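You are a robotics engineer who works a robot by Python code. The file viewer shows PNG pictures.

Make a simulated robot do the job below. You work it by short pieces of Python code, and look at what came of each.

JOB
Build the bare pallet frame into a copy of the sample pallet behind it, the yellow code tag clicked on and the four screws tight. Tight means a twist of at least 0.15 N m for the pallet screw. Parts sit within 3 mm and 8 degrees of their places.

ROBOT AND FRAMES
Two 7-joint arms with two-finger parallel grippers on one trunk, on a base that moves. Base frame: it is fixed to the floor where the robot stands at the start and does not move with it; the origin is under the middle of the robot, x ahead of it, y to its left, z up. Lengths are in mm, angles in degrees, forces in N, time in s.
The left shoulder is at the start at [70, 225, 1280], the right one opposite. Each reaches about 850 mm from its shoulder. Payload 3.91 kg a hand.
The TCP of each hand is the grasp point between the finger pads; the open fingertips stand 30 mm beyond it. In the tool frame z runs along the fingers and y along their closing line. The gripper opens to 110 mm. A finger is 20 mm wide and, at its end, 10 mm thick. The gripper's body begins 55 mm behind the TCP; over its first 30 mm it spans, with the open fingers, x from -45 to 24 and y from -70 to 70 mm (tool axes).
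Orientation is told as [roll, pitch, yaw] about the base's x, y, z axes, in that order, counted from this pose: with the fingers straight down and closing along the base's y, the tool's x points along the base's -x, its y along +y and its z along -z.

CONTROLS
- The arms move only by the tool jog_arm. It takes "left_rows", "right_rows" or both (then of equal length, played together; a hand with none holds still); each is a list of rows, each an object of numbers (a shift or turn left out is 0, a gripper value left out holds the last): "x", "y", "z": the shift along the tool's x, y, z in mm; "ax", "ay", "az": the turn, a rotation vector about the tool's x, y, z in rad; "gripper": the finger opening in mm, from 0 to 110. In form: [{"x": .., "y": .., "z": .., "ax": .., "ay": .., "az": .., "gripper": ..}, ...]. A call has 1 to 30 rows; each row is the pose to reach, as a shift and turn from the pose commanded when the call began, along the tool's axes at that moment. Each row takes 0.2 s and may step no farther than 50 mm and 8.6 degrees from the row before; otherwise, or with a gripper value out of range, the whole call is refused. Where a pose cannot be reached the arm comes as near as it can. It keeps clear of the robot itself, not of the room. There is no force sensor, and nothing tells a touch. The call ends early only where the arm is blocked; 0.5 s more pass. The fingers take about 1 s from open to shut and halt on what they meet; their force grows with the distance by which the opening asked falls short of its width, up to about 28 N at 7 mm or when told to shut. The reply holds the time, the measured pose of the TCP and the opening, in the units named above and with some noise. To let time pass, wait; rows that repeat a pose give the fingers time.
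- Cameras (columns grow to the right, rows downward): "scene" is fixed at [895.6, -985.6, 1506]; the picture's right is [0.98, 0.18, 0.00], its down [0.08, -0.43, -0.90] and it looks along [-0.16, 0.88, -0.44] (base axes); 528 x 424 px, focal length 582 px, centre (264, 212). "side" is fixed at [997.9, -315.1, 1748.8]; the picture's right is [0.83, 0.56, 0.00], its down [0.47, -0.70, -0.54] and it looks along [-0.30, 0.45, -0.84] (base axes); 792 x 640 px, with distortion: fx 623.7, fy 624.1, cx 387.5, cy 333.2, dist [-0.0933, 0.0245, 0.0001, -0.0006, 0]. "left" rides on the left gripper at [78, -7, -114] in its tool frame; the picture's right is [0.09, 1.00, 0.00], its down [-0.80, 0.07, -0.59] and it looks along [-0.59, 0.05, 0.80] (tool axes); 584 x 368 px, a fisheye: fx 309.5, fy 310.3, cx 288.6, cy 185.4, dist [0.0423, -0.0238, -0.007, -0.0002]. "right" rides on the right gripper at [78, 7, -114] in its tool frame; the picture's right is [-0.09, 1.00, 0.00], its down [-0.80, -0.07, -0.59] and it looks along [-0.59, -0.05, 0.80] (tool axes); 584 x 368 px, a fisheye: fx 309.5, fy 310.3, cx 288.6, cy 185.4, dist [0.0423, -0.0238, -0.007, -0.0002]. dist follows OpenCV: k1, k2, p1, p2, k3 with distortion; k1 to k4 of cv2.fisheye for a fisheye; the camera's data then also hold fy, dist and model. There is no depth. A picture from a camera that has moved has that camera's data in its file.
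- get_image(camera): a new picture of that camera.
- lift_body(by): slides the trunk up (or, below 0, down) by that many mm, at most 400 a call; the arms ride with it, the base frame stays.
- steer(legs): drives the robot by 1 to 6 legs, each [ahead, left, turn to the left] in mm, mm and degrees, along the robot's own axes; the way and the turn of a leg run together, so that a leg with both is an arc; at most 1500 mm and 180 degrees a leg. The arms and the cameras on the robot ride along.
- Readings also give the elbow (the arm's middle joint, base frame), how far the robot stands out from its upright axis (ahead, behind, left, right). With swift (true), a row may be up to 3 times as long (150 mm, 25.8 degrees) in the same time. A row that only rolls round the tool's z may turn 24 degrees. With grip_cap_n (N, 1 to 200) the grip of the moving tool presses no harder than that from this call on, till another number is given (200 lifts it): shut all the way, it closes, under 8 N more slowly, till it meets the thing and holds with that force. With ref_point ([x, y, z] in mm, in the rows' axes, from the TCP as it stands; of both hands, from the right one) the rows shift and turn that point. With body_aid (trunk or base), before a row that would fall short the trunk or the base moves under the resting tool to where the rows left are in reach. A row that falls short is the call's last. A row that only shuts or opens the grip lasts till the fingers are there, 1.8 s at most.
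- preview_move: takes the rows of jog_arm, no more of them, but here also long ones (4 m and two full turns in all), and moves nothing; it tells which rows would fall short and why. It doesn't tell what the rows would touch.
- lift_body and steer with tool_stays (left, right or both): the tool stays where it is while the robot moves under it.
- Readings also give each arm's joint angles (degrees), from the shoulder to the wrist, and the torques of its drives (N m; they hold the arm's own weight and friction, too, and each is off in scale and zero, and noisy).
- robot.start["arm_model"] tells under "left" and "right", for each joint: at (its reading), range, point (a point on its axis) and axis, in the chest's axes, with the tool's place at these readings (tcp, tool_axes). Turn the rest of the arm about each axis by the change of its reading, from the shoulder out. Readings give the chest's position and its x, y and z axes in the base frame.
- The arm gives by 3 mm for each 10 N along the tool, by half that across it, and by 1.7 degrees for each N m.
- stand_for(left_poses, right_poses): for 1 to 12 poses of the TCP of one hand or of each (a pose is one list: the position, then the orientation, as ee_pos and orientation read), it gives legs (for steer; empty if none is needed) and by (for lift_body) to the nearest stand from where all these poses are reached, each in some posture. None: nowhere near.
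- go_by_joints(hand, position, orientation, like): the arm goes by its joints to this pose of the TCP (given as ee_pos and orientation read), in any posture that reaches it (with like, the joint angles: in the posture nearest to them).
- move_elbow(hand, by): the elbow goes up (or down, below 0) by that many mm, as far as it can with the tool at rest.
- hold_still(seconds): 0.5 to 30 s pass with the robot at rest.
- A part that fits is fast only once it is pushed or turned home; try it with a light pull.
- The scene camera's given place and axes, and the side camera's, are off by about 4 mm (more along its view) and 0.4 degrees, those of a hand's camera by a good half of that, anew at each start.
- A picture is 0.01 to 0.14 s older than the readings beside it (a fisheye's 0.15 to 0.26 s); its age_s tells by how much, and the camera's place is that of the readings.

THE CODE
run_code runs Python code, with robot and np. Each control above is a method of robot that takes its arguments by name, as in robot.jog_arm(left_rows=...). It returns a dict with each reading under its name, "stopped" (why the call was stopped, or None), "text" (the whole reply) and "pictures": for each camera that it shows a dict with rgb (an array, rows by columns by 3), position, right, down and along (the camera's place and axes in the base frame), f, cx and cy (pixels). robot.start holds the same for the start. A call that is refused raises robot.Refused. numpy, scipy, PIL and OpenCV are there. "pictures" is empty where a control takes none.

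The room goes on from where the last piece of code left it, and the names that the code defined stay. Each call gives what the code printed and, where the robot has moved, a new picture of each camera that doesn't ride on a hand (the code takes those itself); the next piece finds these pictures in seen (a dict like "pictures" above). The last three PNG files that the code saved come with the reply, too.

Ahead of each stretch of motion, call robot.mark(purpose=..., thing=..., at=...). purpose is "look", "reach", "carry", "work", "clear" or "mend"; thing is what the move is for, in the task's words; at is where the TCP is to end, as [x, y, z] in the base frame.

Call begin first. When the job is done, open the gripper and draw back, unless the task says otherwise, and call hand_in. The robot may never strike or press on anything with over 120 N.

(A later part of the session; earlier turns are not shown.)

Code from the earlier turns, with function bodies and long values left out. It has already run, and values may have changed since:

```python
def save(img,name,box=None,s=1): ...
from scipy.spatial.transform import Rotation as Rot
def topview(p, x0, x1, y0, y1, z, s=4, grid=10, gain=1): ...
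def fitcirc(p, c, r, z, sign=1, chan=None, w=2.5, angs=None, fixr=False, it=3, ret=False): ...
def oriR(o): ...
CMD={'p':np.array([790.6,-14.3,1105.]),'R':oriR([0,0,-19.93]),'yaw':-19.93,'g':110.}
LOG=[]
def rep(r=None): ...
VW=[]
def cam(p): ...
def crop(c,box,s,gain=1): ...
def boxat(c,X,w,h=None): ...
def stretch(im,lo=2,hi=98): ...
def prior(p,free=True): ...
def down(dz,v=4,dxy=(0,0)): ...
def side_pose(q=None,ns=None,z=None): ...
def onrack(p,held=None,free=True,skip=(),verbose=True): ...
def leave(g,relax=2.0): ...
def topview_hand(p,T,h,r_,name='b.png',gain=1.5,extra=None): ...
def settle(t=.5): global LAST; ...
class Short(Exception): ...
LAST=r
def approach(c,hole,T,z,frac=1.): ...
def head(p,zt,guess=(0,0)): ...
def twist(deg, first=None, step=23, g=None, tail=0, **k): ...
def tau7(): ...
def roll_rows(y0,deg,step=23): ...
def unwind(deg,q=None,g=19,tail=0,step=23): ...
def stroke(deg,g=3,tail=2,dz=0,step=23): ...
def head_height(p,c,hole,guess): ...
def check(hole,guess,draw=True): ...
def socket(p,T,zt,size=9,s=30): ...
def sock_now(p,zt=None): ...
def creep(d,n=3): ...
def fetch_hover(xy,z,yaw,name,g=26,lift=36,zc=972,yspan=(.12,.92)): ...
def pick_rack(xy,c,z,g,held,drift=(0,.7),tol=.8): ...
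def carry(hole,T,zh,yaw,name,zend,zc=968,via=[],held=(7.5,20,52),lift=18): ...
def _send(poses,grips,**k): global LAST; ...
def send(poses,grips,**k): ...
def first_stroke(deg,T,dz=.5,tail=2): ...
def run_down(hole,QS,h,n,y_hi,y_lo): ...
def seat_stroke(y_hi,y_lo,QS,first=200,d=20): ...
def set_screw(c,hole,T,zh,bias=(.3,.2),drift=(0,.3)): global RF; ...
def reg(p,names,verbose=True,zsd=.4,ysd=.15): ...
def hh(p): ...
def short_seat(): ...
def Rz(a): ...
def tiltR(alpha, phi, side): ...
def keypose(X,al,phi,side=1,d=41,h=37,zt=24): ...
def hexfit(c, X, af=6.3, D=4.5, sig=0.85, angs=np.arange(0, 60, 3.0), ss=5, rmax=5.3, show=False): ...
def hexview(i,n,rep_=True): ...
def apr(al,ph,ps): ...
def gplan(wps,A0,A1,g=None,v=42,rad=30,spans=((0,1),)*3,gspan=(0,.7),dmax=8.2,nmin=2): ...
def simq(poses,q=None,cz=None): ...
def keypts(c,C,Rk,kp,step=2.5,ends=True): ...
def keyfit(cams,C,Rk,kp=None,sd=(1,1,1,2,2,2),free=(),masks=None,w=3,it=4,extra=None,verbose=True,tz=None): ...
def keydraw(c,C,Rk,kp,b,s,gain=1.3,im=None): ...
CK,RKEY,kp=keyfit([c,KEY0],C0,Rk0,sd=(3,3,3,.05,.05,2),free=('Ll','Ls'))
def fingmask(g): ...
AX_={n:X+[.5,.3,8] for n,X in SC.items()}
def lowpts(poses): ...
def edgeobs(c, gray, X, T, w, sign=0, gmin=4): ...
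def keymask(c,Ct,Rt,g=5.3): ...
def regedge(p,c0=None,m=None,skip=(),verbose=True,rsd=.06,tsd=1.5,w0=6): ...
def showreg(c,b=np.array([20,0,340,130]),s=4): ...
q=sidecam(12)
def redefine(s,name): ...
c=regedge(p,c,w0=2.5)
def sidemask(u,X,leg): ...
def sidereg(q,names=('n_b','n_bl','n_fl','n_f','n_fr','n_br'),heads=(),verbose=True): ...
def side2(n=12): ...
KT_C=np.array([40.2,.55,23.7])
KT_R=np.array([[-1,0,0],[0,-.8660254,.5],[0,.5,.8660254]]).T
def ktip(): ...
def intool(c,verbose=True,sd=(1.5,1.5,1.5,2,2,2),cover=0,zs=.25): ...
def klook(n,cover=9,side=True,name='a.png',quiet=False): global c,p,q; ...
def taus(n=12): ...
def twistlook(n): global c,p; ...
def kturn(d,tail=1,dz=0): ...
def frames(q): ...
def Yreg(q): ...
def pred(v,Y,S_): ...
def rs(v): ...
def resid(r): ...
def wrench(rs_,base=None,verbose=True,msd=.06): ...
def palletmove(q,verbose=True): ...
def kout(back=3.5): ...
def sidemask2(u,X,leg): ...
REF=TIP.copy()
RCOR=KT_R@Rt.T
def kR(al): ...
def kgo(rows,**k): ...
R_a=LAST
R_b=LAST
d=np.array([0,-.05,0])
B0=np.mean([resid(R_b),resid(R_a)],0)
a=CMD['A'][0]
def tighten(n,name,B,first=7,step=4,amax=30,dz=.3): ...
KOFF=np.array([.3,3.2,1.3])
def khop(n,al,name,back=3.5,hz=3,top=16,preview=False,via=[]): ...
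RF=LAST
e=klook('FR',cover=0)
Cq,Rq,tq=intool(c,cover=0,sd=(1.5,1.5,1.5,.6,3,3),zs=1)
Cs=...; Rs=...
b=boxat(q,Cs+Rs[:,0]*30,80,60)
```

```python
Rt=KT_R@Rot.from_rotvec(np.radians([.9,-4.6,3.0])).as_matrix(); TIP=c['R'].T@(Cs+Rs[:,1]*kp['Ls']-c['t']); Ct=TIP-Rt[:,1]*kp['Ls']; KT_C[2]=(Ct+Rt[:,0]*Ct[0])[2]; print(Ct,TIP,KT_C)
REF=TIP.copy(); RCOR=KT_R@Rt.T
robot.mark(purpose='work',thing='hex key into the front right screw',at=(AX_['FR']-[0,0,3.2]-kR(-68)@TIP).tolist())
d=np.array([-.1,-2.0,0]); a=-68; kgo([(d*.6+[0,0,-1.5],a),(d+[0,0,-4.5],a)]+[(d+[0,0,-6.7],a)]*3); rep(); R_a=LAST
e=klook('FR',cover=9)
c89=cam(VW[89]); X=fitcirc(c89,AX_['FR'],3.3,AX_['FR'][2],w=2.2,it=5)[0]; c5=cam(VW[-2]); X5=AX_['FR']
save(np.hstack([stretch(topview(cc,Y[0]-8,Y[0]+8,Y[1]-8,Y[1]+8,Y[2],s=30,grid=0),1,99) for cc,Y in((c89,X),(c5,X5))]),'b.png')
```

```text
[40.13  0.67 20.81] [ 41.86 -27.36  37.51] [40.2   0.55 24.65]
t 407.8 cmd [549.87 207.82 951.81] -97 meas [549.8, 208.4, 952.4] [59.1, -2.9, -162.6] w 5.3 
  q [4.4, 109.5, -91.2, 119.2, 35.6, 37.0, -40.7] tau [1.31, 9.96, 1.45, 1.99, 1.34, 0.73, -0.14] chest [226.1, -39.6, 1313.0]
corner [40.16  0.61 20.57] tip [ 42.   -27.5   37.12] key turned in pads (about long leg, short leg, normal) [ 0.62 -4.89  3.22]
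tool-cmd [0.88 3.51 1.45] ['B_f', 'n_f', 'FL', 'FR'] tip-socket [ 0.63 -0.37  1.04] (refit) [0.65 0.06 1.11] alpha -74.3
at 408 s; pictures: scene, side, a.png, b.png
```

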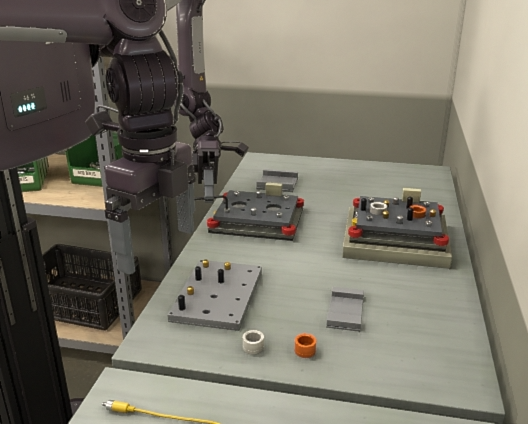

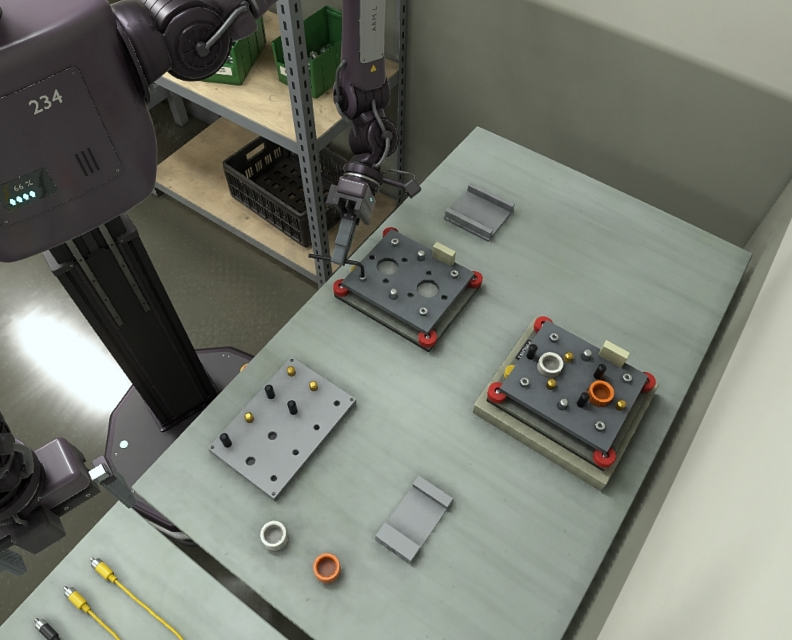

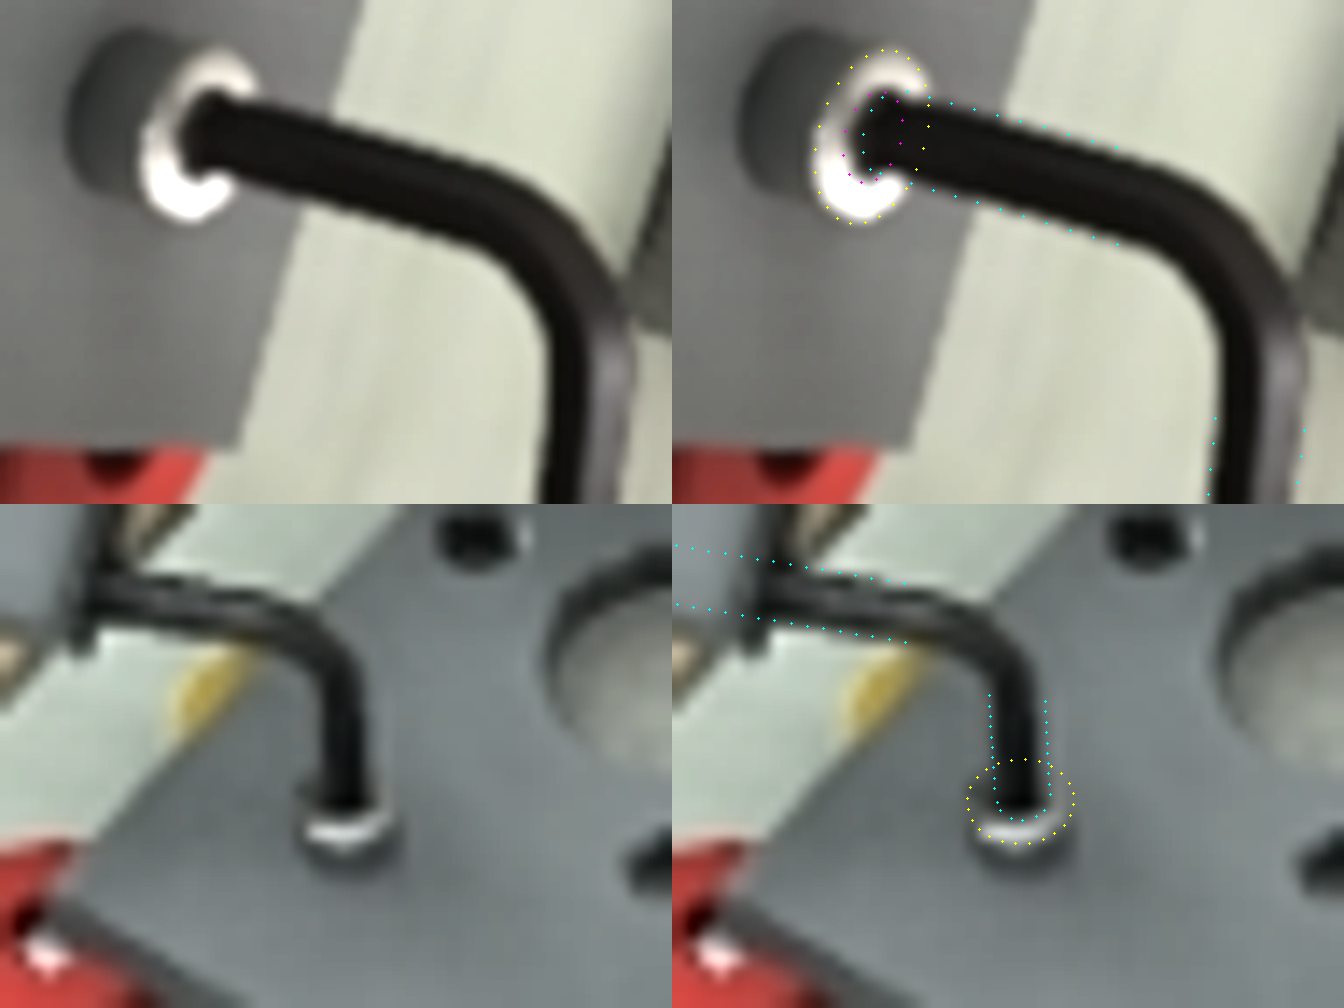

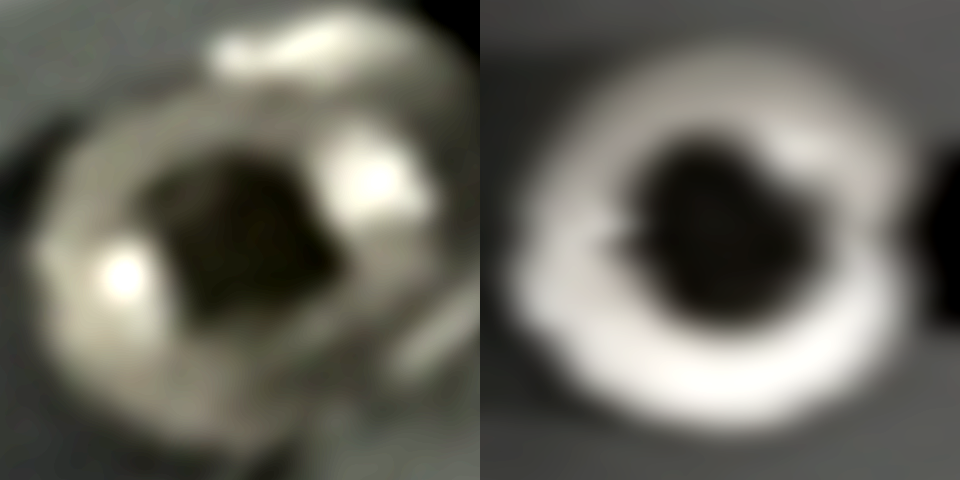

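```python
d=np.array([-.45,.1,0]); a=CMD['A'][0]; kgo([(d+[0,0,-.5],a),(d+[0,0,-1.7],a)]+[(d+[0,0,-3.],a)]*3); rep()
B0=np.mean([resid(RF),resid(R_a)],0); wrench(LAST,B0)
e=klook('FR',cover=13)
```

```text
t 408.9 cmd [549.42 207.92 948.81] -97 meas [548.8, 208.7, 952.9] [59.5, -2.5, -162.8] w 5.4 
  q [4.3, 109.0, -91.5, 118.9, 36.1, 37.1, -41.0] tau [0.71, 8.78, 0.62, 0.41, 0.33, -0.06, 0.06] chest [225.7, -38.6, 1312.8]
F [ 1.56 -0.52 -7.46] clockwise twist 0.03 +- 0.10 chi 0.9
corner [40.03  0.79 20.67] tip [ 42.02 -27.3   37.25] key turned in pads (about long leg, short leg, normal) [ 0.69 -4.59  3.47]
tool-cmd [0.31 3.28 3.42] ['B_f', 'n_f', 'FL', 'FR'] tip-socket [-0.02 -0.69  0.39] (refit) [ 0.09 -0.46  0.56] alpha -74.1
at 409 s; pictures: scene, side, a.png
```

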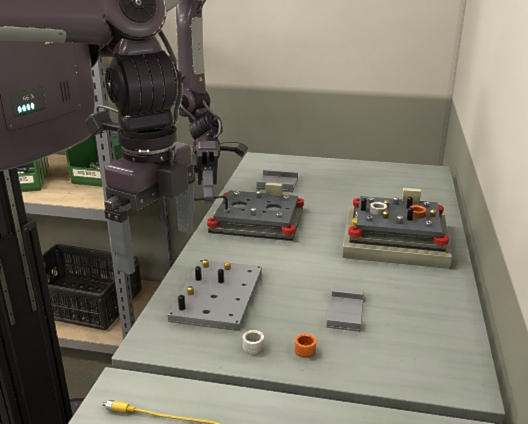

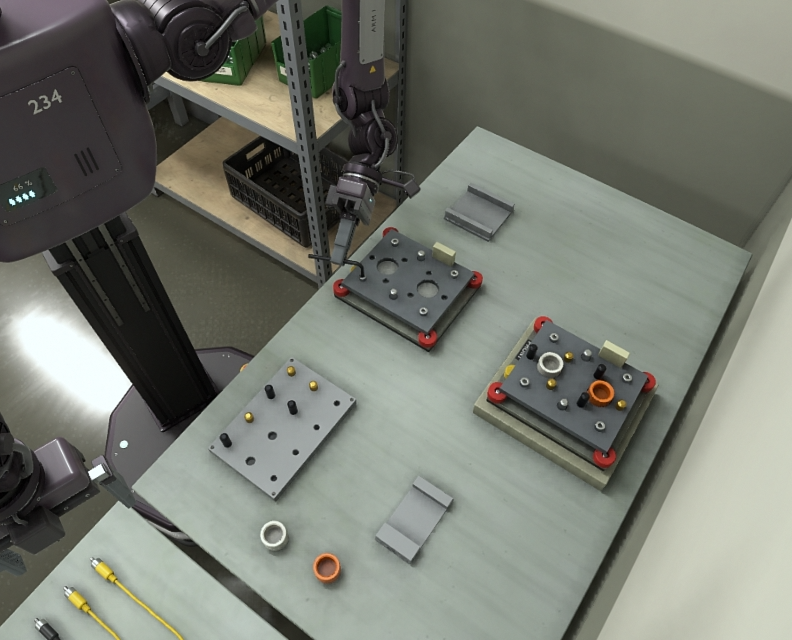

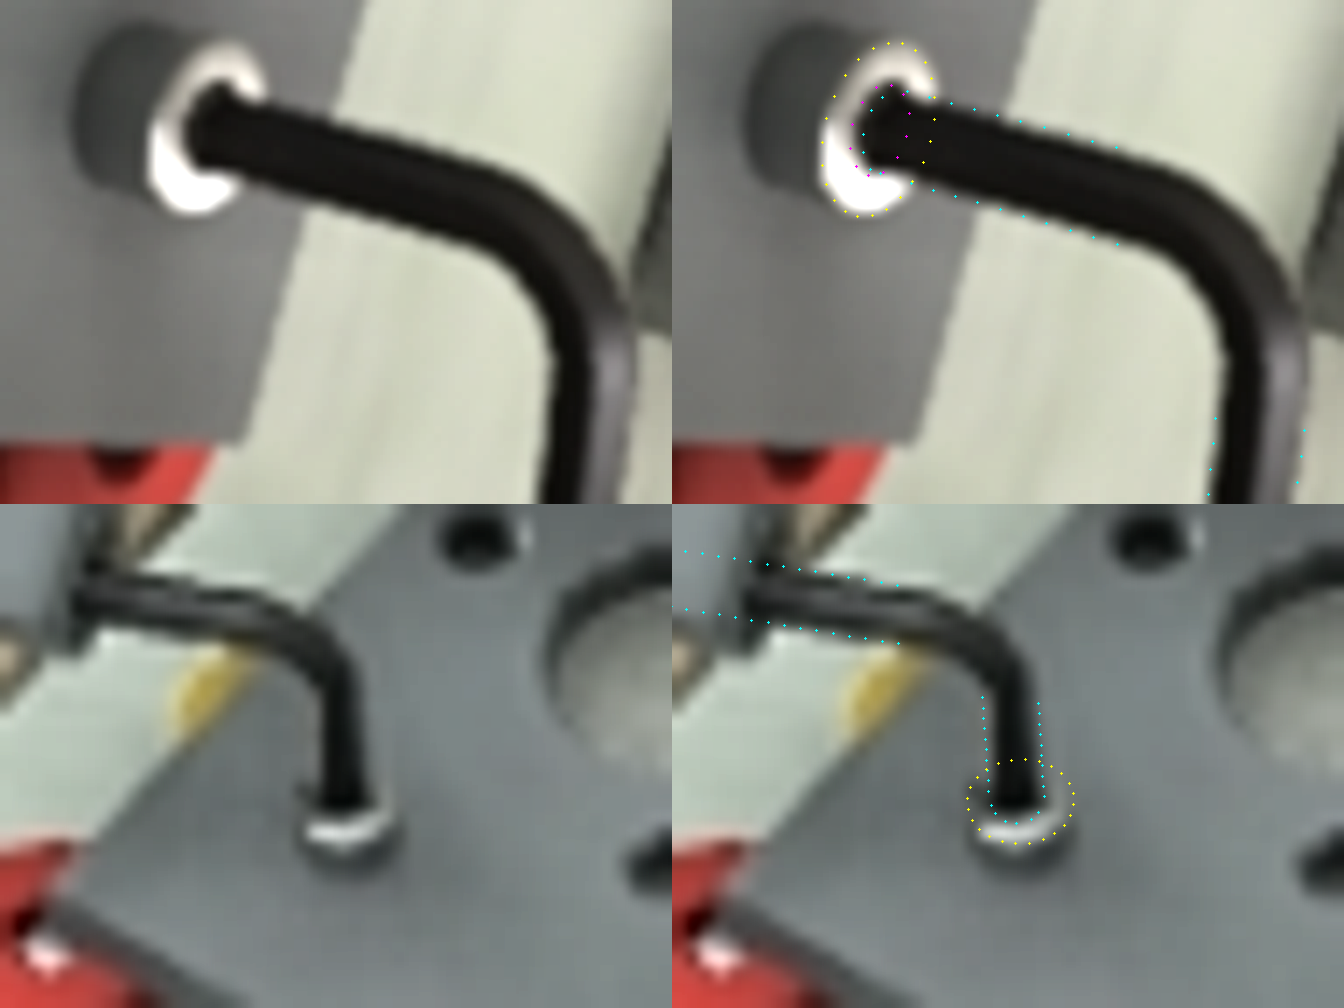

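```python
a=CMD['A'][0]; d=np.array([.2,.9,0]); kgo([(d*.3+[0,0,1.4],a),(d+[0,0,1.4],a-2),(d+[0,0,.8],a-5),(d+[0,0,.6],a-8),(d+[0,0,.6],a-8),(d+[0,0,.6],a-8)]); rep(); wrench(LAST,B0)
e=klook('FR',cover=13)
```

```text
t 410.3 cmd [550.81 214.78 949.41] -97 meas [550.7, 214.6, 951.3] [59.7, -2.8, -170.8] w 5.3 
  q [3.3, 109.3, -86.5, 115.5, 29.6, 44.0, -44.1] tau [1.22, 9.85, 0.44, -0.62, 0.64, 0.12, -0.01] chest [226.2, -39.0, 1312.7]
F [ 0.52  1.92 -3.66] clockwise twist -0.00 +- 0.11 chi 1.6
corner [40.04  0.81 20.7 ] tip [ 42.04 -27.3   37.23] key turned in pads (about long leg, short leg, normal) [ 0.6  -4.52  3.5 ]
tool-cmd [0.5  3.03 2.29] ['B_f', 'n_f', 'FL', 'FR'] tip-socket [ 0.23 -0.11 -0.25] (refit) [ 0.38  0.12 -0.07] alpha -82.1
at 410 s; pictures: scene, side, a.png
```

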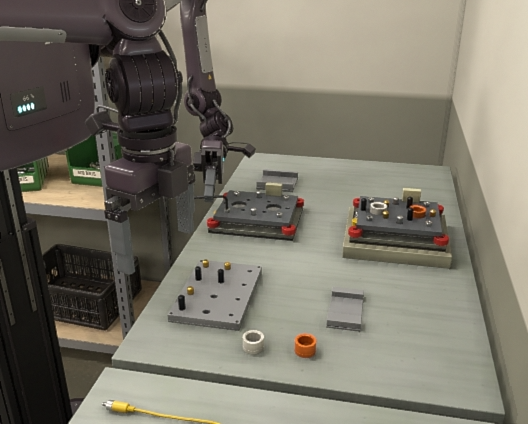

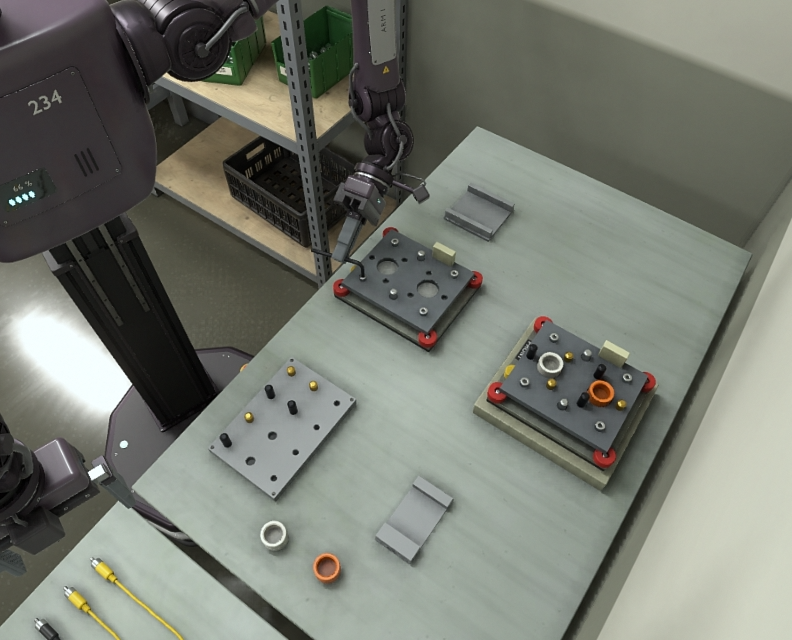

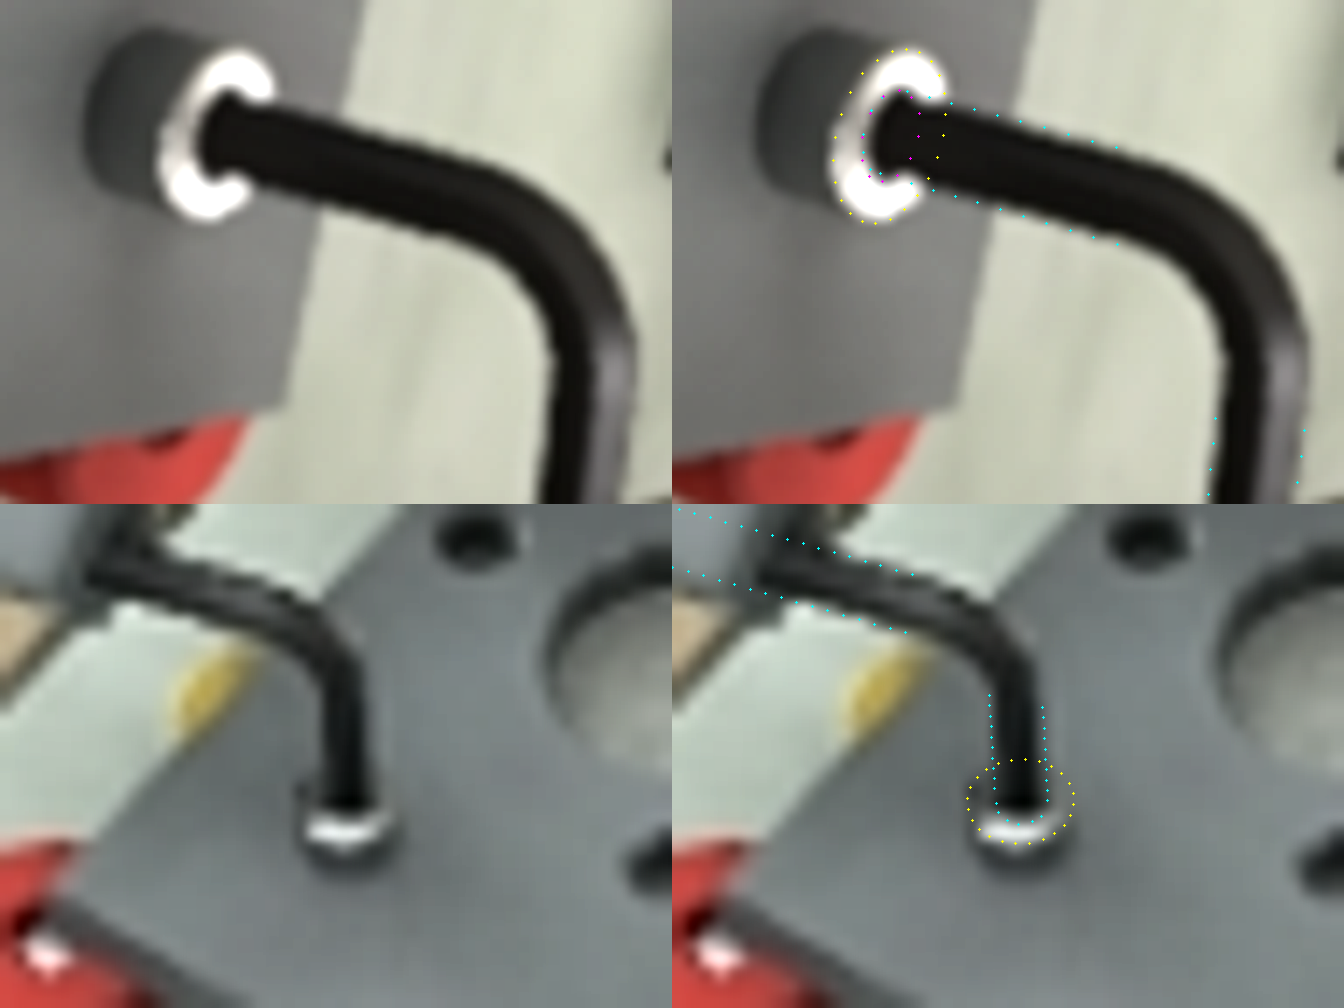

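```python
for i in range(4):
    kturn(8,tail=2,dz=.3 if i==0 else 0); print(CMD['A'][0],end=' '); F,t=wrench(LAST,B0); e=klook('FR',cover=13,side=False)
    if e[2]<-.95 or F[2]>-1.5: break
```

```text
-84 F [ 1.58  0.15 -6.98] clockwise twist 0.02 +- 0.11 chi 1.6
corner [39.91  1.05 20.53] tip [ 42.16 -27.06  37.02] key turned in pads (about long leg, short leg, normal) [ 0.56 -4.58  3.93]
tool-cmd [0.75 3.22 2.78] ['B_f', 'n_f', 'n_fl', 'FL', 'FR'] tip-socket [ 0.17 -0.06 -0.27] (refit) [0.5  0.21 0.22] alpha -90.5
-92 F [  2.64  -0.35 -10.19] clockwise twist 0.13 +- 0.12 chi 2.0
corner [39.97  1.17 20.41] tip [ 42.05 -27.02  36.8 ] key turned in pads (about long leg, short leg, normal) [ 0.34 -4.94  3.65]
tool-cmd [0.45 3.27 2.46] ['B_f', 'n_f', 'n_fl', 'FL', 'FR'] tip-socket [ 0.06 -0.22 -0.29] (refit) [0.33 0.18 0.35] alpha -98.4
-100 F [ 1.95 -0.02 -9.69] clockwise twist 0.27 +- 0.12 chi 1.0
corner [40.17  0.66 20.83] tip [ 41.88 -27.4   37.48] key turned in pads (about long leg, short leg, normal) [ 0.8  -4.58  2.97]
tool-cmd [0.17 3.06 2.24] ['B_f', 'n_f', 'n_fr', 'n_fl', 'FL', 'FR'] tip-socket [-0.05 -0.21 -0.47] (refit) [-0.02 -0.17 -0.5 ] alpha -106.1
-108 F [  2.86  -0.32 -11.74] clockwise twist 0.36 +- 0.13 chi 1.5
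corner [40.25  0.75 20.67] tip [ 41.98 -27.36  37.24] key turned in pads (about long leg, short leg, normal) [ 0.65 -4.83  3.01]
tool-cmd [0.47 3.44 2.2 ] ['B_f', 'n_f', 'n_fr', 'n_fl', 'FL', 'FR'] tip-socket [-0.14 -0.11 -0.57] (refit) [ 0.07  0.05 -0.44] alpha -114.3
at 415 s; pictures: scene, side, a.png
```

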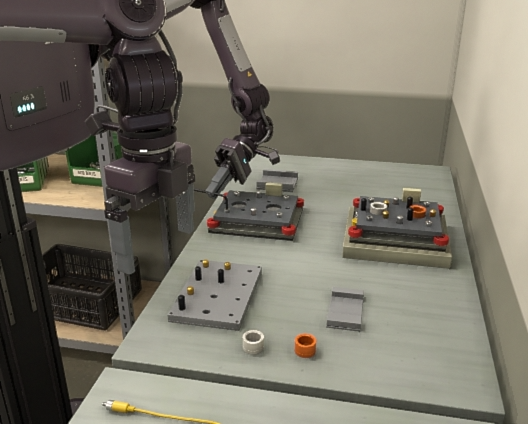

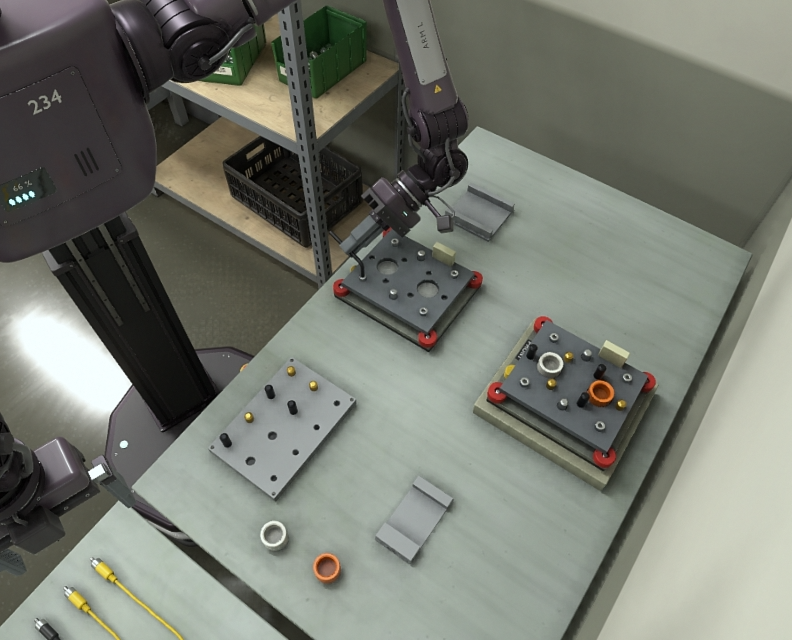

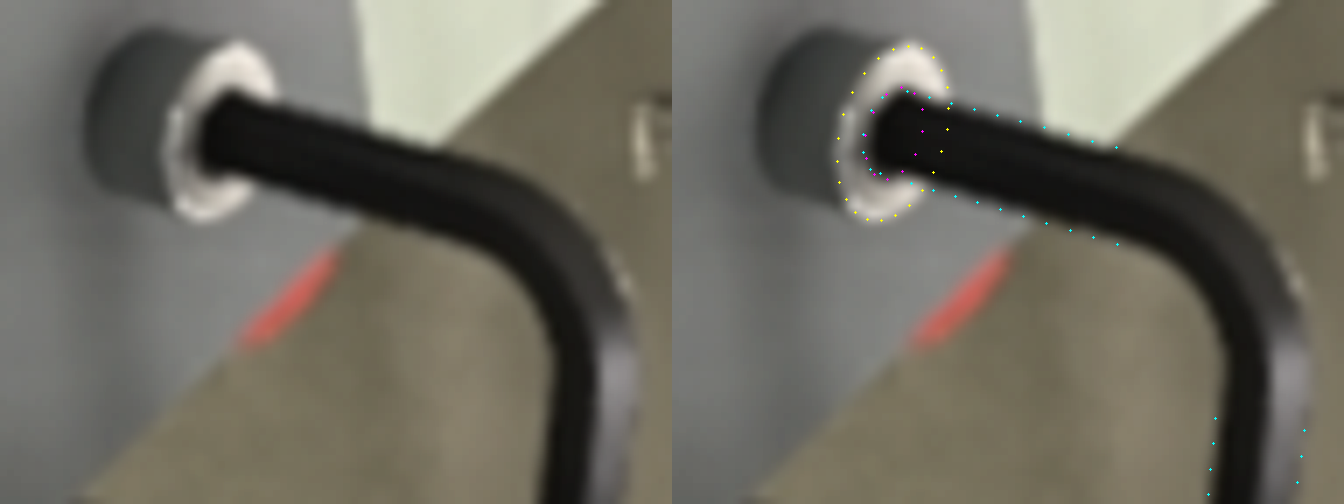

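```python
for a_,r in LOG[-20:]:
    print(r['time_s'],a_['A'][0],resid(r).round(2),r['left_joint angles'],r['left_width'])
ims=[]
for p_ in VW[-8:]:
    ims.append(crop(p_,np.array([220,38,262,76]),8,1.2))
save(np.vstack([np.hstack(ims[:4]),np.hstack(ims[4:])]),'a.png')
```

```text
395.3 8 [ 1.27  1.11  0.58 -0.77  0.59  0.25  0.05] [7.5, 108.7, -105.3, 106.7, 56.2, 42.8, -29.0] 5.3
396.3 -65.5 [ 0.78  1.09  0.46 -0.01  0.44 -0.01 -0.03] [7.1, 108.2, -103.0, 104.9, 53.2, 45.7, -28.3] 5.3
397.2 -65.5 [ 0.48  0.85  0.2  -0.31  0.46  0.2   0.03] [6.6, 108.2, -101.6, 104.0, 51.7, 47.7, -29.4] 5.3
398.3 -68.0 [-0.25  0.35 -0.17  0.65  0.07  0.55  0.04] [6.7, 107.6, -101.8, 103.6, 51.9, 47.4, -29.5] 5.3
399.0 -68.0 [ 0.5   0.74  0.46 -0.53  0.31  0.26  0.05] [6.7, 107.3, -101.7, 103.2, 51.9, 47.7, -29.3] 5.3
400.1 -68.0 [ 0.23  0.18  0.31 -0.25  0.46  0.59 -0.09] [5.1, 107.5, -97.2, 100.7, 47.1, 53.5, -32.7] 5.3
400.5 -75.0 [ 0.85  0.89 -0.11 -0.24  0.54  0.06 -0.1 ] [4.3, 107.3, -95.2, 99.4, 45.1, 56.1, -34.1] 5.3
401.3 -78.0 [ 0.    0.22  0.05 -1.46  0.12 -0.26 -0.14] [2.6, 107.3, -91.7, 98.0, 41.5, 59.2, -37.0] 5.4
401.8 -82.0 [ 1.53  1.2   0.28 -0.96  0.61 -0.41 -0.12] [1.3, 107.2, -89.1, 96.9, 39.0, 61.7, -38.8] 5.4
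402.5 -85.0 [ 1.1   0.46  0.54 -2.14  0.41 -0.85 -0.23] [-1.4, 107.2, -84.6, 95.6, 34.7, 64.6, -42.4] 5.4
403.1 -89.0 [ 1.75  0.86  1.02 -2.76  0.58 -0.99 -0.18] [-3.6, 106.7, -81.0, 94.1, 31.6, 67.3, -45.0] 5.4
403.6 -92.0 [ 1.24  1.16  1.15 -2.33  0.65 -0.59 -0.24] [-6.3, 107.1, -77.6, 93.8, 28.6, 68.5, -47.9] 5.4
406.7 -95.0 [ 0.61  0.9   0.43 -0.59  0.35  0.19  0.01] [4.5, 110.5, -93.2, 120.8, 38.3, 35.5, -40.6] 5.3
407.8 -68 [ 0.92  1.15  0.41 -0.15  0.32 -0.01  0.01] [4.4, 109.5, -91.2, 119.2, 35.6, 37.0, -40.7] 5.3
408.9 -68 [ 0.35 -0.04 -0.37 -1.76 -0.69 -0.81  0.21] [4.3, 109.0, -91.5, 118.9, 36.1, 37.1, -41.0] 5.4
410.3 -68 [ 0.45  0.71 -0.92 -2.22 -0.23 -0.68  0.14] [3.3, 109.3, -86.5, 115.5, 29.6, 44.0, -44.1] 5.3
411.3 -76 [-0.07  0.17 -0.73 -1.76 -0.32 -1.09  0.16] [1.4, 109.4, -80.1, 112.7, 21.4, 49.9, -48.5] 5.4
412.4 -84 [-0.51 -0.06 -0.9  -2.1  -0.29 -1.7   0.17] [-1.8, 108.9, -72.2, 109.7, 12.0, 55.5, -54.9] 5.4
413.6 -92 [-0.51 -0.05 -0.23 -2.19 -0.35 -1.57  0.19] [-7.2, 108.2, -62.5, 106.8, 1.5, 59.8, -63.4] 5.4
414.6 -100 [-0.16  0.35  0.04 -2.1  -0.12 -2.17  0.21] [-16.4, 107.6, -49.1, 103.5, -10.6, 63.7, -72.8] 5.4
at 415 s; pictures: a.png
```

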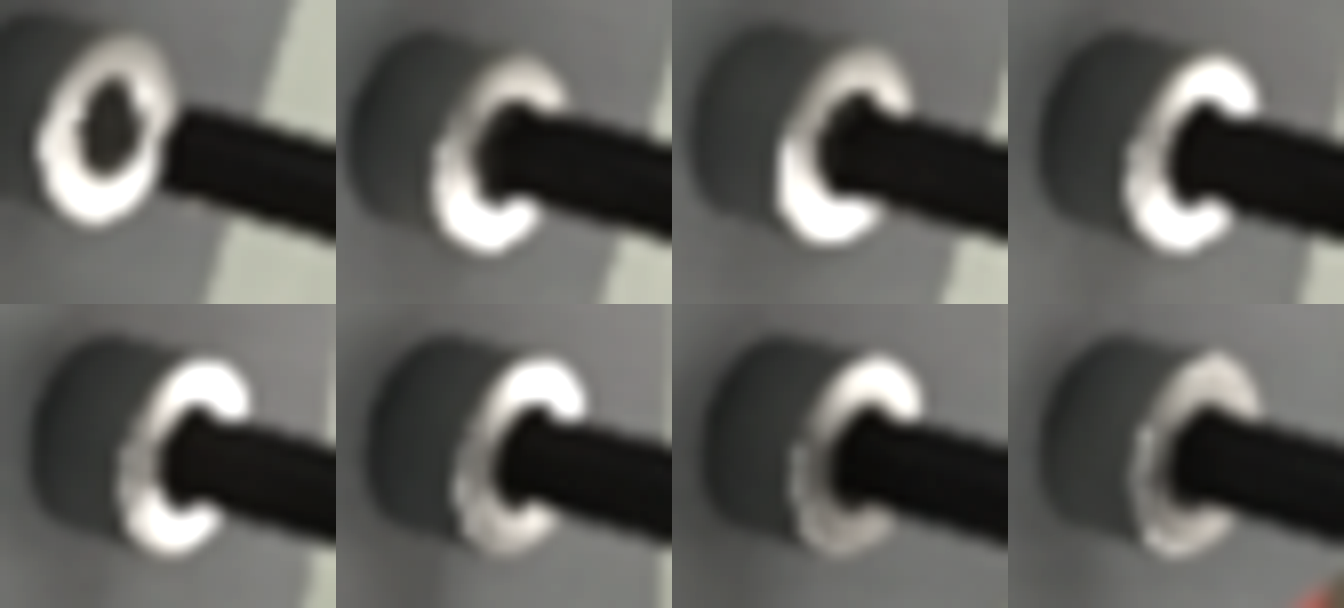

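```python
robot.mark(purpose='mend',thing='hex key: find the front right socket\'s angle',at=(ktip()-kR(-62)@REF).tolist())
a=CMD['A'][0]; up=np.array([0,0,3.2]); rows=[(up*.7,a),(up,a+3)]+[(up,x) for x in np.linspace(a+3,-65,7)[1:]]+[(up,-62),(up-[0,0,.5],-62),(up-[0,0,.5],-62),(up-[0,0,.5],-62)]
kgo(rows); rep(); R_b=LAST; wrench(LAST,B0); e=klook('FR',cover=9)
```

```text
t 417.1 cmd [549.27 204.28 951.81] -97 meas [549.9, 204.3, 953.9] [59.2, -3.0, -156.4] w 5.3 
  q [6.9, 108.9, -96.5, 121.4, 39.8, 32.2, -39.1] tau [0.66, 9.06, 1.35, 2.2, 1.4, 0.84, -0.17] chest [225.9, -39.3, 1311.4]
F [ 0.4  -0.62 -0.79] clockwise twist 0.08 +- 0.10 chi 0.5
corner [39.94  0.61 20.52] tip [ 41.86 -27.51  37.05] key turned in pads (about long leg, short leg, normal) [ 0.59 -4.94  3.35]
tool-cmd [0.36 3.88 1.71] ['B_f', 'n_f', 'FL', 'FR'] tip-socket [-0.15  0.99  1.3 ] (refit) [-0.33  1.43  1.4 ] alpha -68.2
at 417 s; pictures: scene, side, a.png
```

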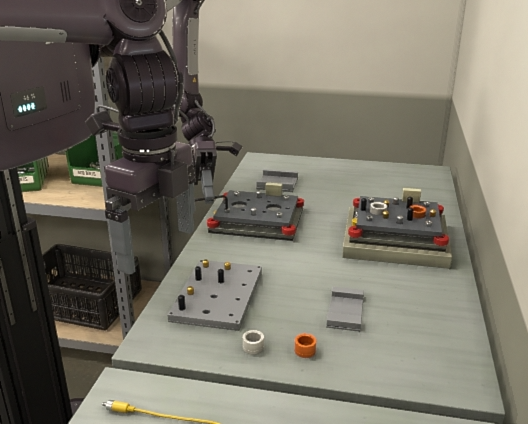

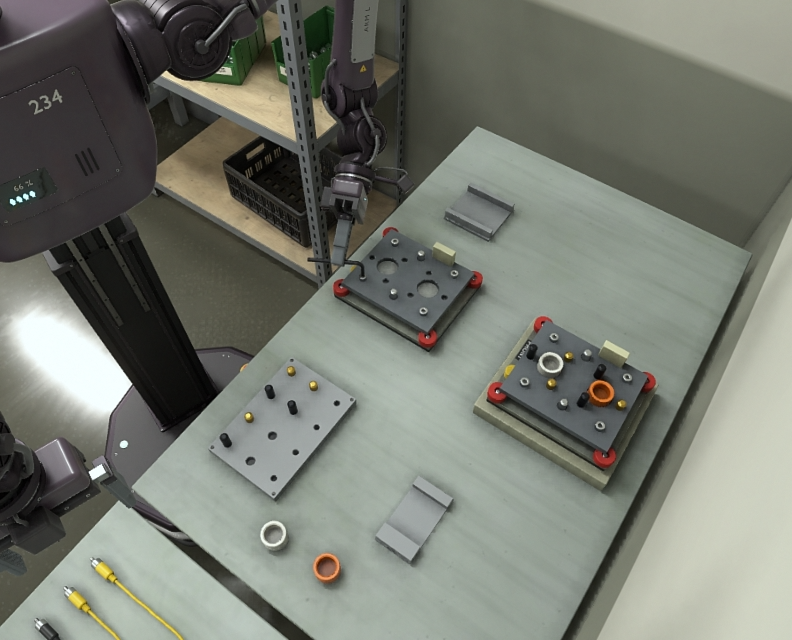

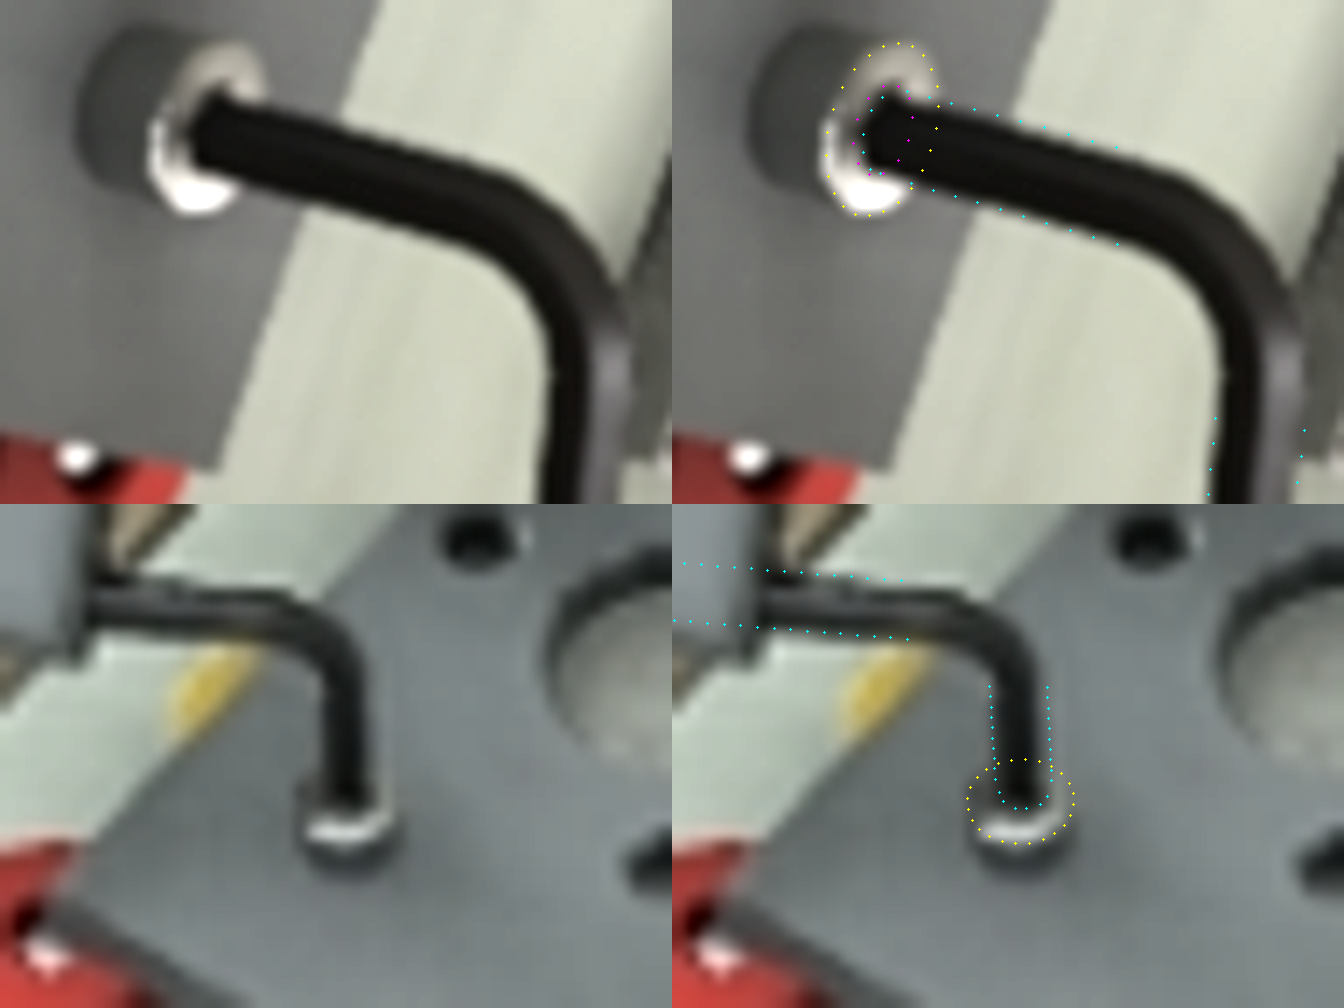

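```python
robot.mark(purpose='work',thing='hex key into the front right screw',at=(AX_['FR']-[0,0,3.2]-kR(-62)@TIP).tolist())
d=np.array([.35,-.85,0]); a=CMD['A'][0]; kgo([(d+[0,0,-.2],a),(d+[0,0,-1.],a),(d+[0,0,-2.],a)]+[(d+[0,0,-3.1],a)]*3); rep()
B0=np.mean([resid(RF),resid(R_a),resid(R_b)],0); wrench(LAST,B0); print(resid(LAST))
e=klook('FR',cover=13)
```

```text
t 418.4 cmd [549.62 203.43 948.71] -97 meas [548.5, 204.3, 950.1] [59.4, -2.9, -156.7] w 5.3 
  q [7.0, 108.2, -96.4, 120.8, 39.8, 32.2, -39.2] tau [0.74, 9.88, 1.12, 2.12, 1.33, 0.55, -0.11] chest [225.9, -39.4, 1311.4]
F [ 0.2   0.5  -0.69] clockwise twist -0.06 +- 0.10 chi 0.9
[ 0.69  1.3   0.28 -0.46  0.22 -0.17  0.04]
corner [39.91  0.67 20.79] tip [ 41.74 -27.45  37.33] key turned in pads (about long leg, short leg, normal) [ 0.6  -4.56  3.19]
tool-cmd [0.48 3.85 1.59] ['B_f', 'n_f', 'FL', 'FR'] tip-socket [ 0.4  -0.13 -1.85] (refit) [ 0.21 -0.   -1.83] alpha -68.4
at 418 s; pictures: scene, side, a.png
```

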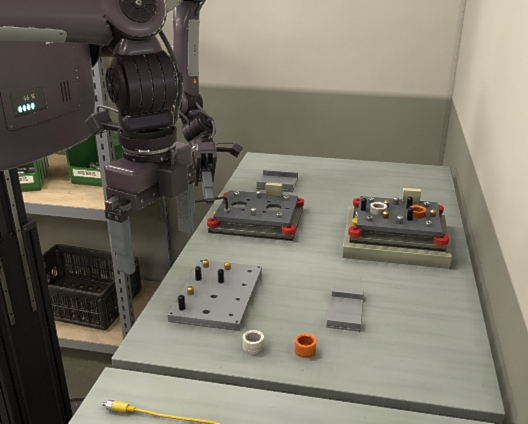

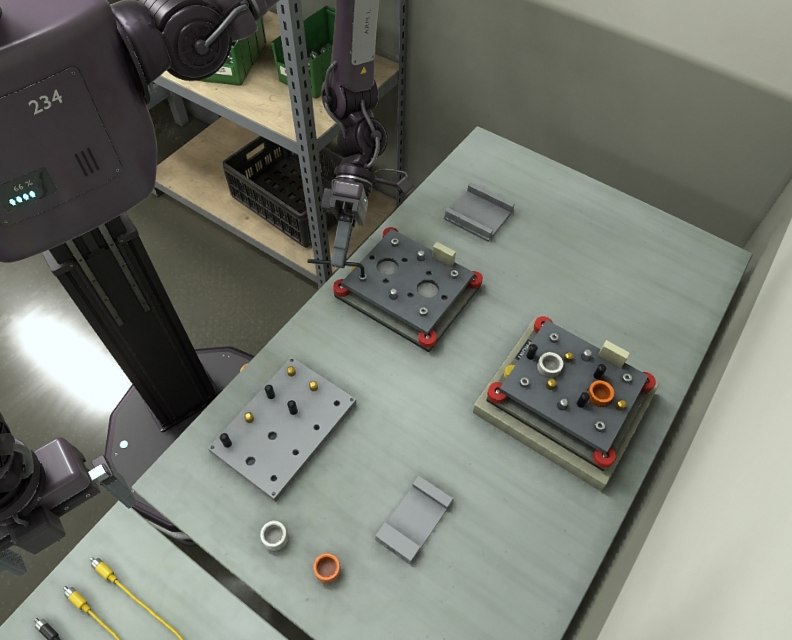

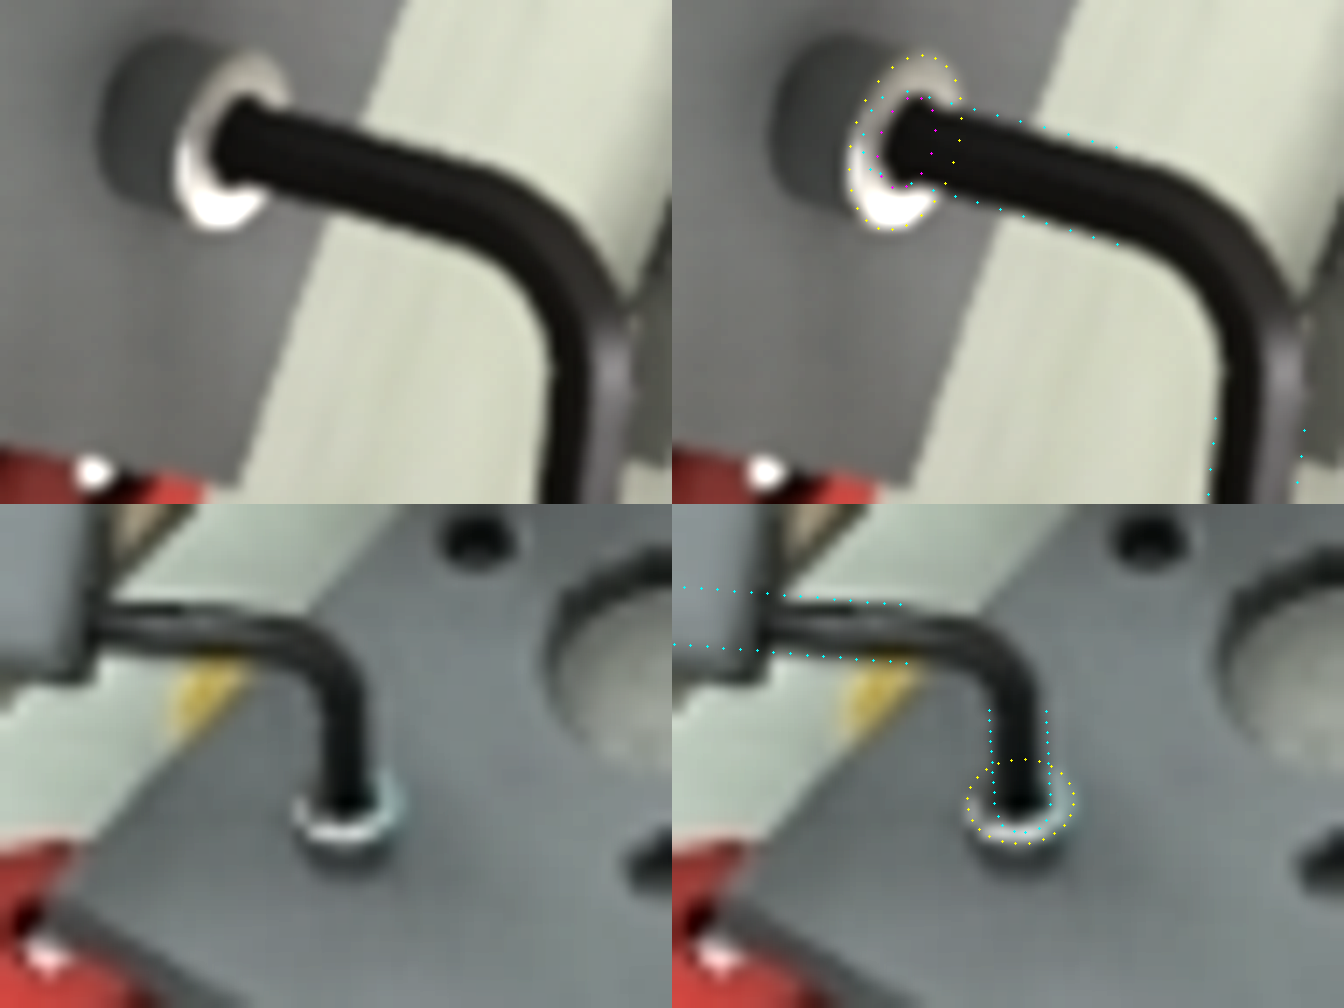

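```python
a=CMD['A'][0]; kgo([([-.1,0,-.9],a)]+[([-.1,0,-1.4],a)]*2); wrench(LAST,B0); e=klook('FR',cover=13,side=False)
if e[2]<-2.4:
    tighten('FR','front right',B0,dz=.1,amax=34); e=klook('FR',cover=13)
```

```text
F [-1.85  0.56 -0.68] clockwise twist 0.05 +- 0.10 chi 0.7
corner [39.87  0.71 20.78] tip [ 41.77 -27.4   37.31] key turned in pads (about long leg, short leg, normal) [ 0.6  -4.51  3.31]
tool-cmd [0.43 3.59 0.84] ['B_f', 'n_f', 'FL', 'FR'] tip-socket [ 0.35 -0.33 -3.9 ] (refit) [ 0.2  -0.2  -3.83] alpha -68.3
turned 7 dtau7 0.06 lag [-0.16  0.08  0.11] w 5.3 F [-2.3  -0.02  0.53] clockwise twist 0.04 +- 0.10 chi 0.5
turned 11 dtau7 -0.02 lag [-0.04  0.43  0.3 ] w 5.3 F [-2.09  0.71  1.52] clockwise twist 0.10 +- 0.11 chi 1.1
turned 15 dtau7 0.01 lag [-0.44  0.48  0.52] w 5.3 F [ 0.45  0.26 -3.51] clockwise twist 0.25 +- 0.11 chi 0.8
turned 18 dtau7 -0.08 lag [-0.04  0.64  0.2 ] w 5.4 F [ 1.28  1.34 -1.06] clockwise twist 0.20 +- 0.11 chi 1.1
turned 22 dtau7 -0.18 lag [-0.02  0.65  0.7 ] w 5.4 F [1.13 1.05 0.72] clockwise twist 0.28 +- 0.11 chi 0.9
turned 25 dtau7 -0.24 lag [-0.2   0.56  0.21] w 5.4 F [ 2.25  1.42 -0.1 ] clockwise twist 0.42 +- 0.11 chi 1.1
corner [39.93 -0.02 20.63] tip [ 41.46 -28.03  37.38] key turned in pads (about long leg, short leg, normal) [ 0.99 -5.17  2.64]
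tool-cmd [0.33 2.2  1.56] ['B_f', 'n_f', 'n_fl', 'FL', 'FR'] tip-socket [ 0.4  -0.8  -3.51] (refit) [-0.03 -0.35 -4.01] alpha -92.0
at 424 s; pictures: scene, side, a.png
```

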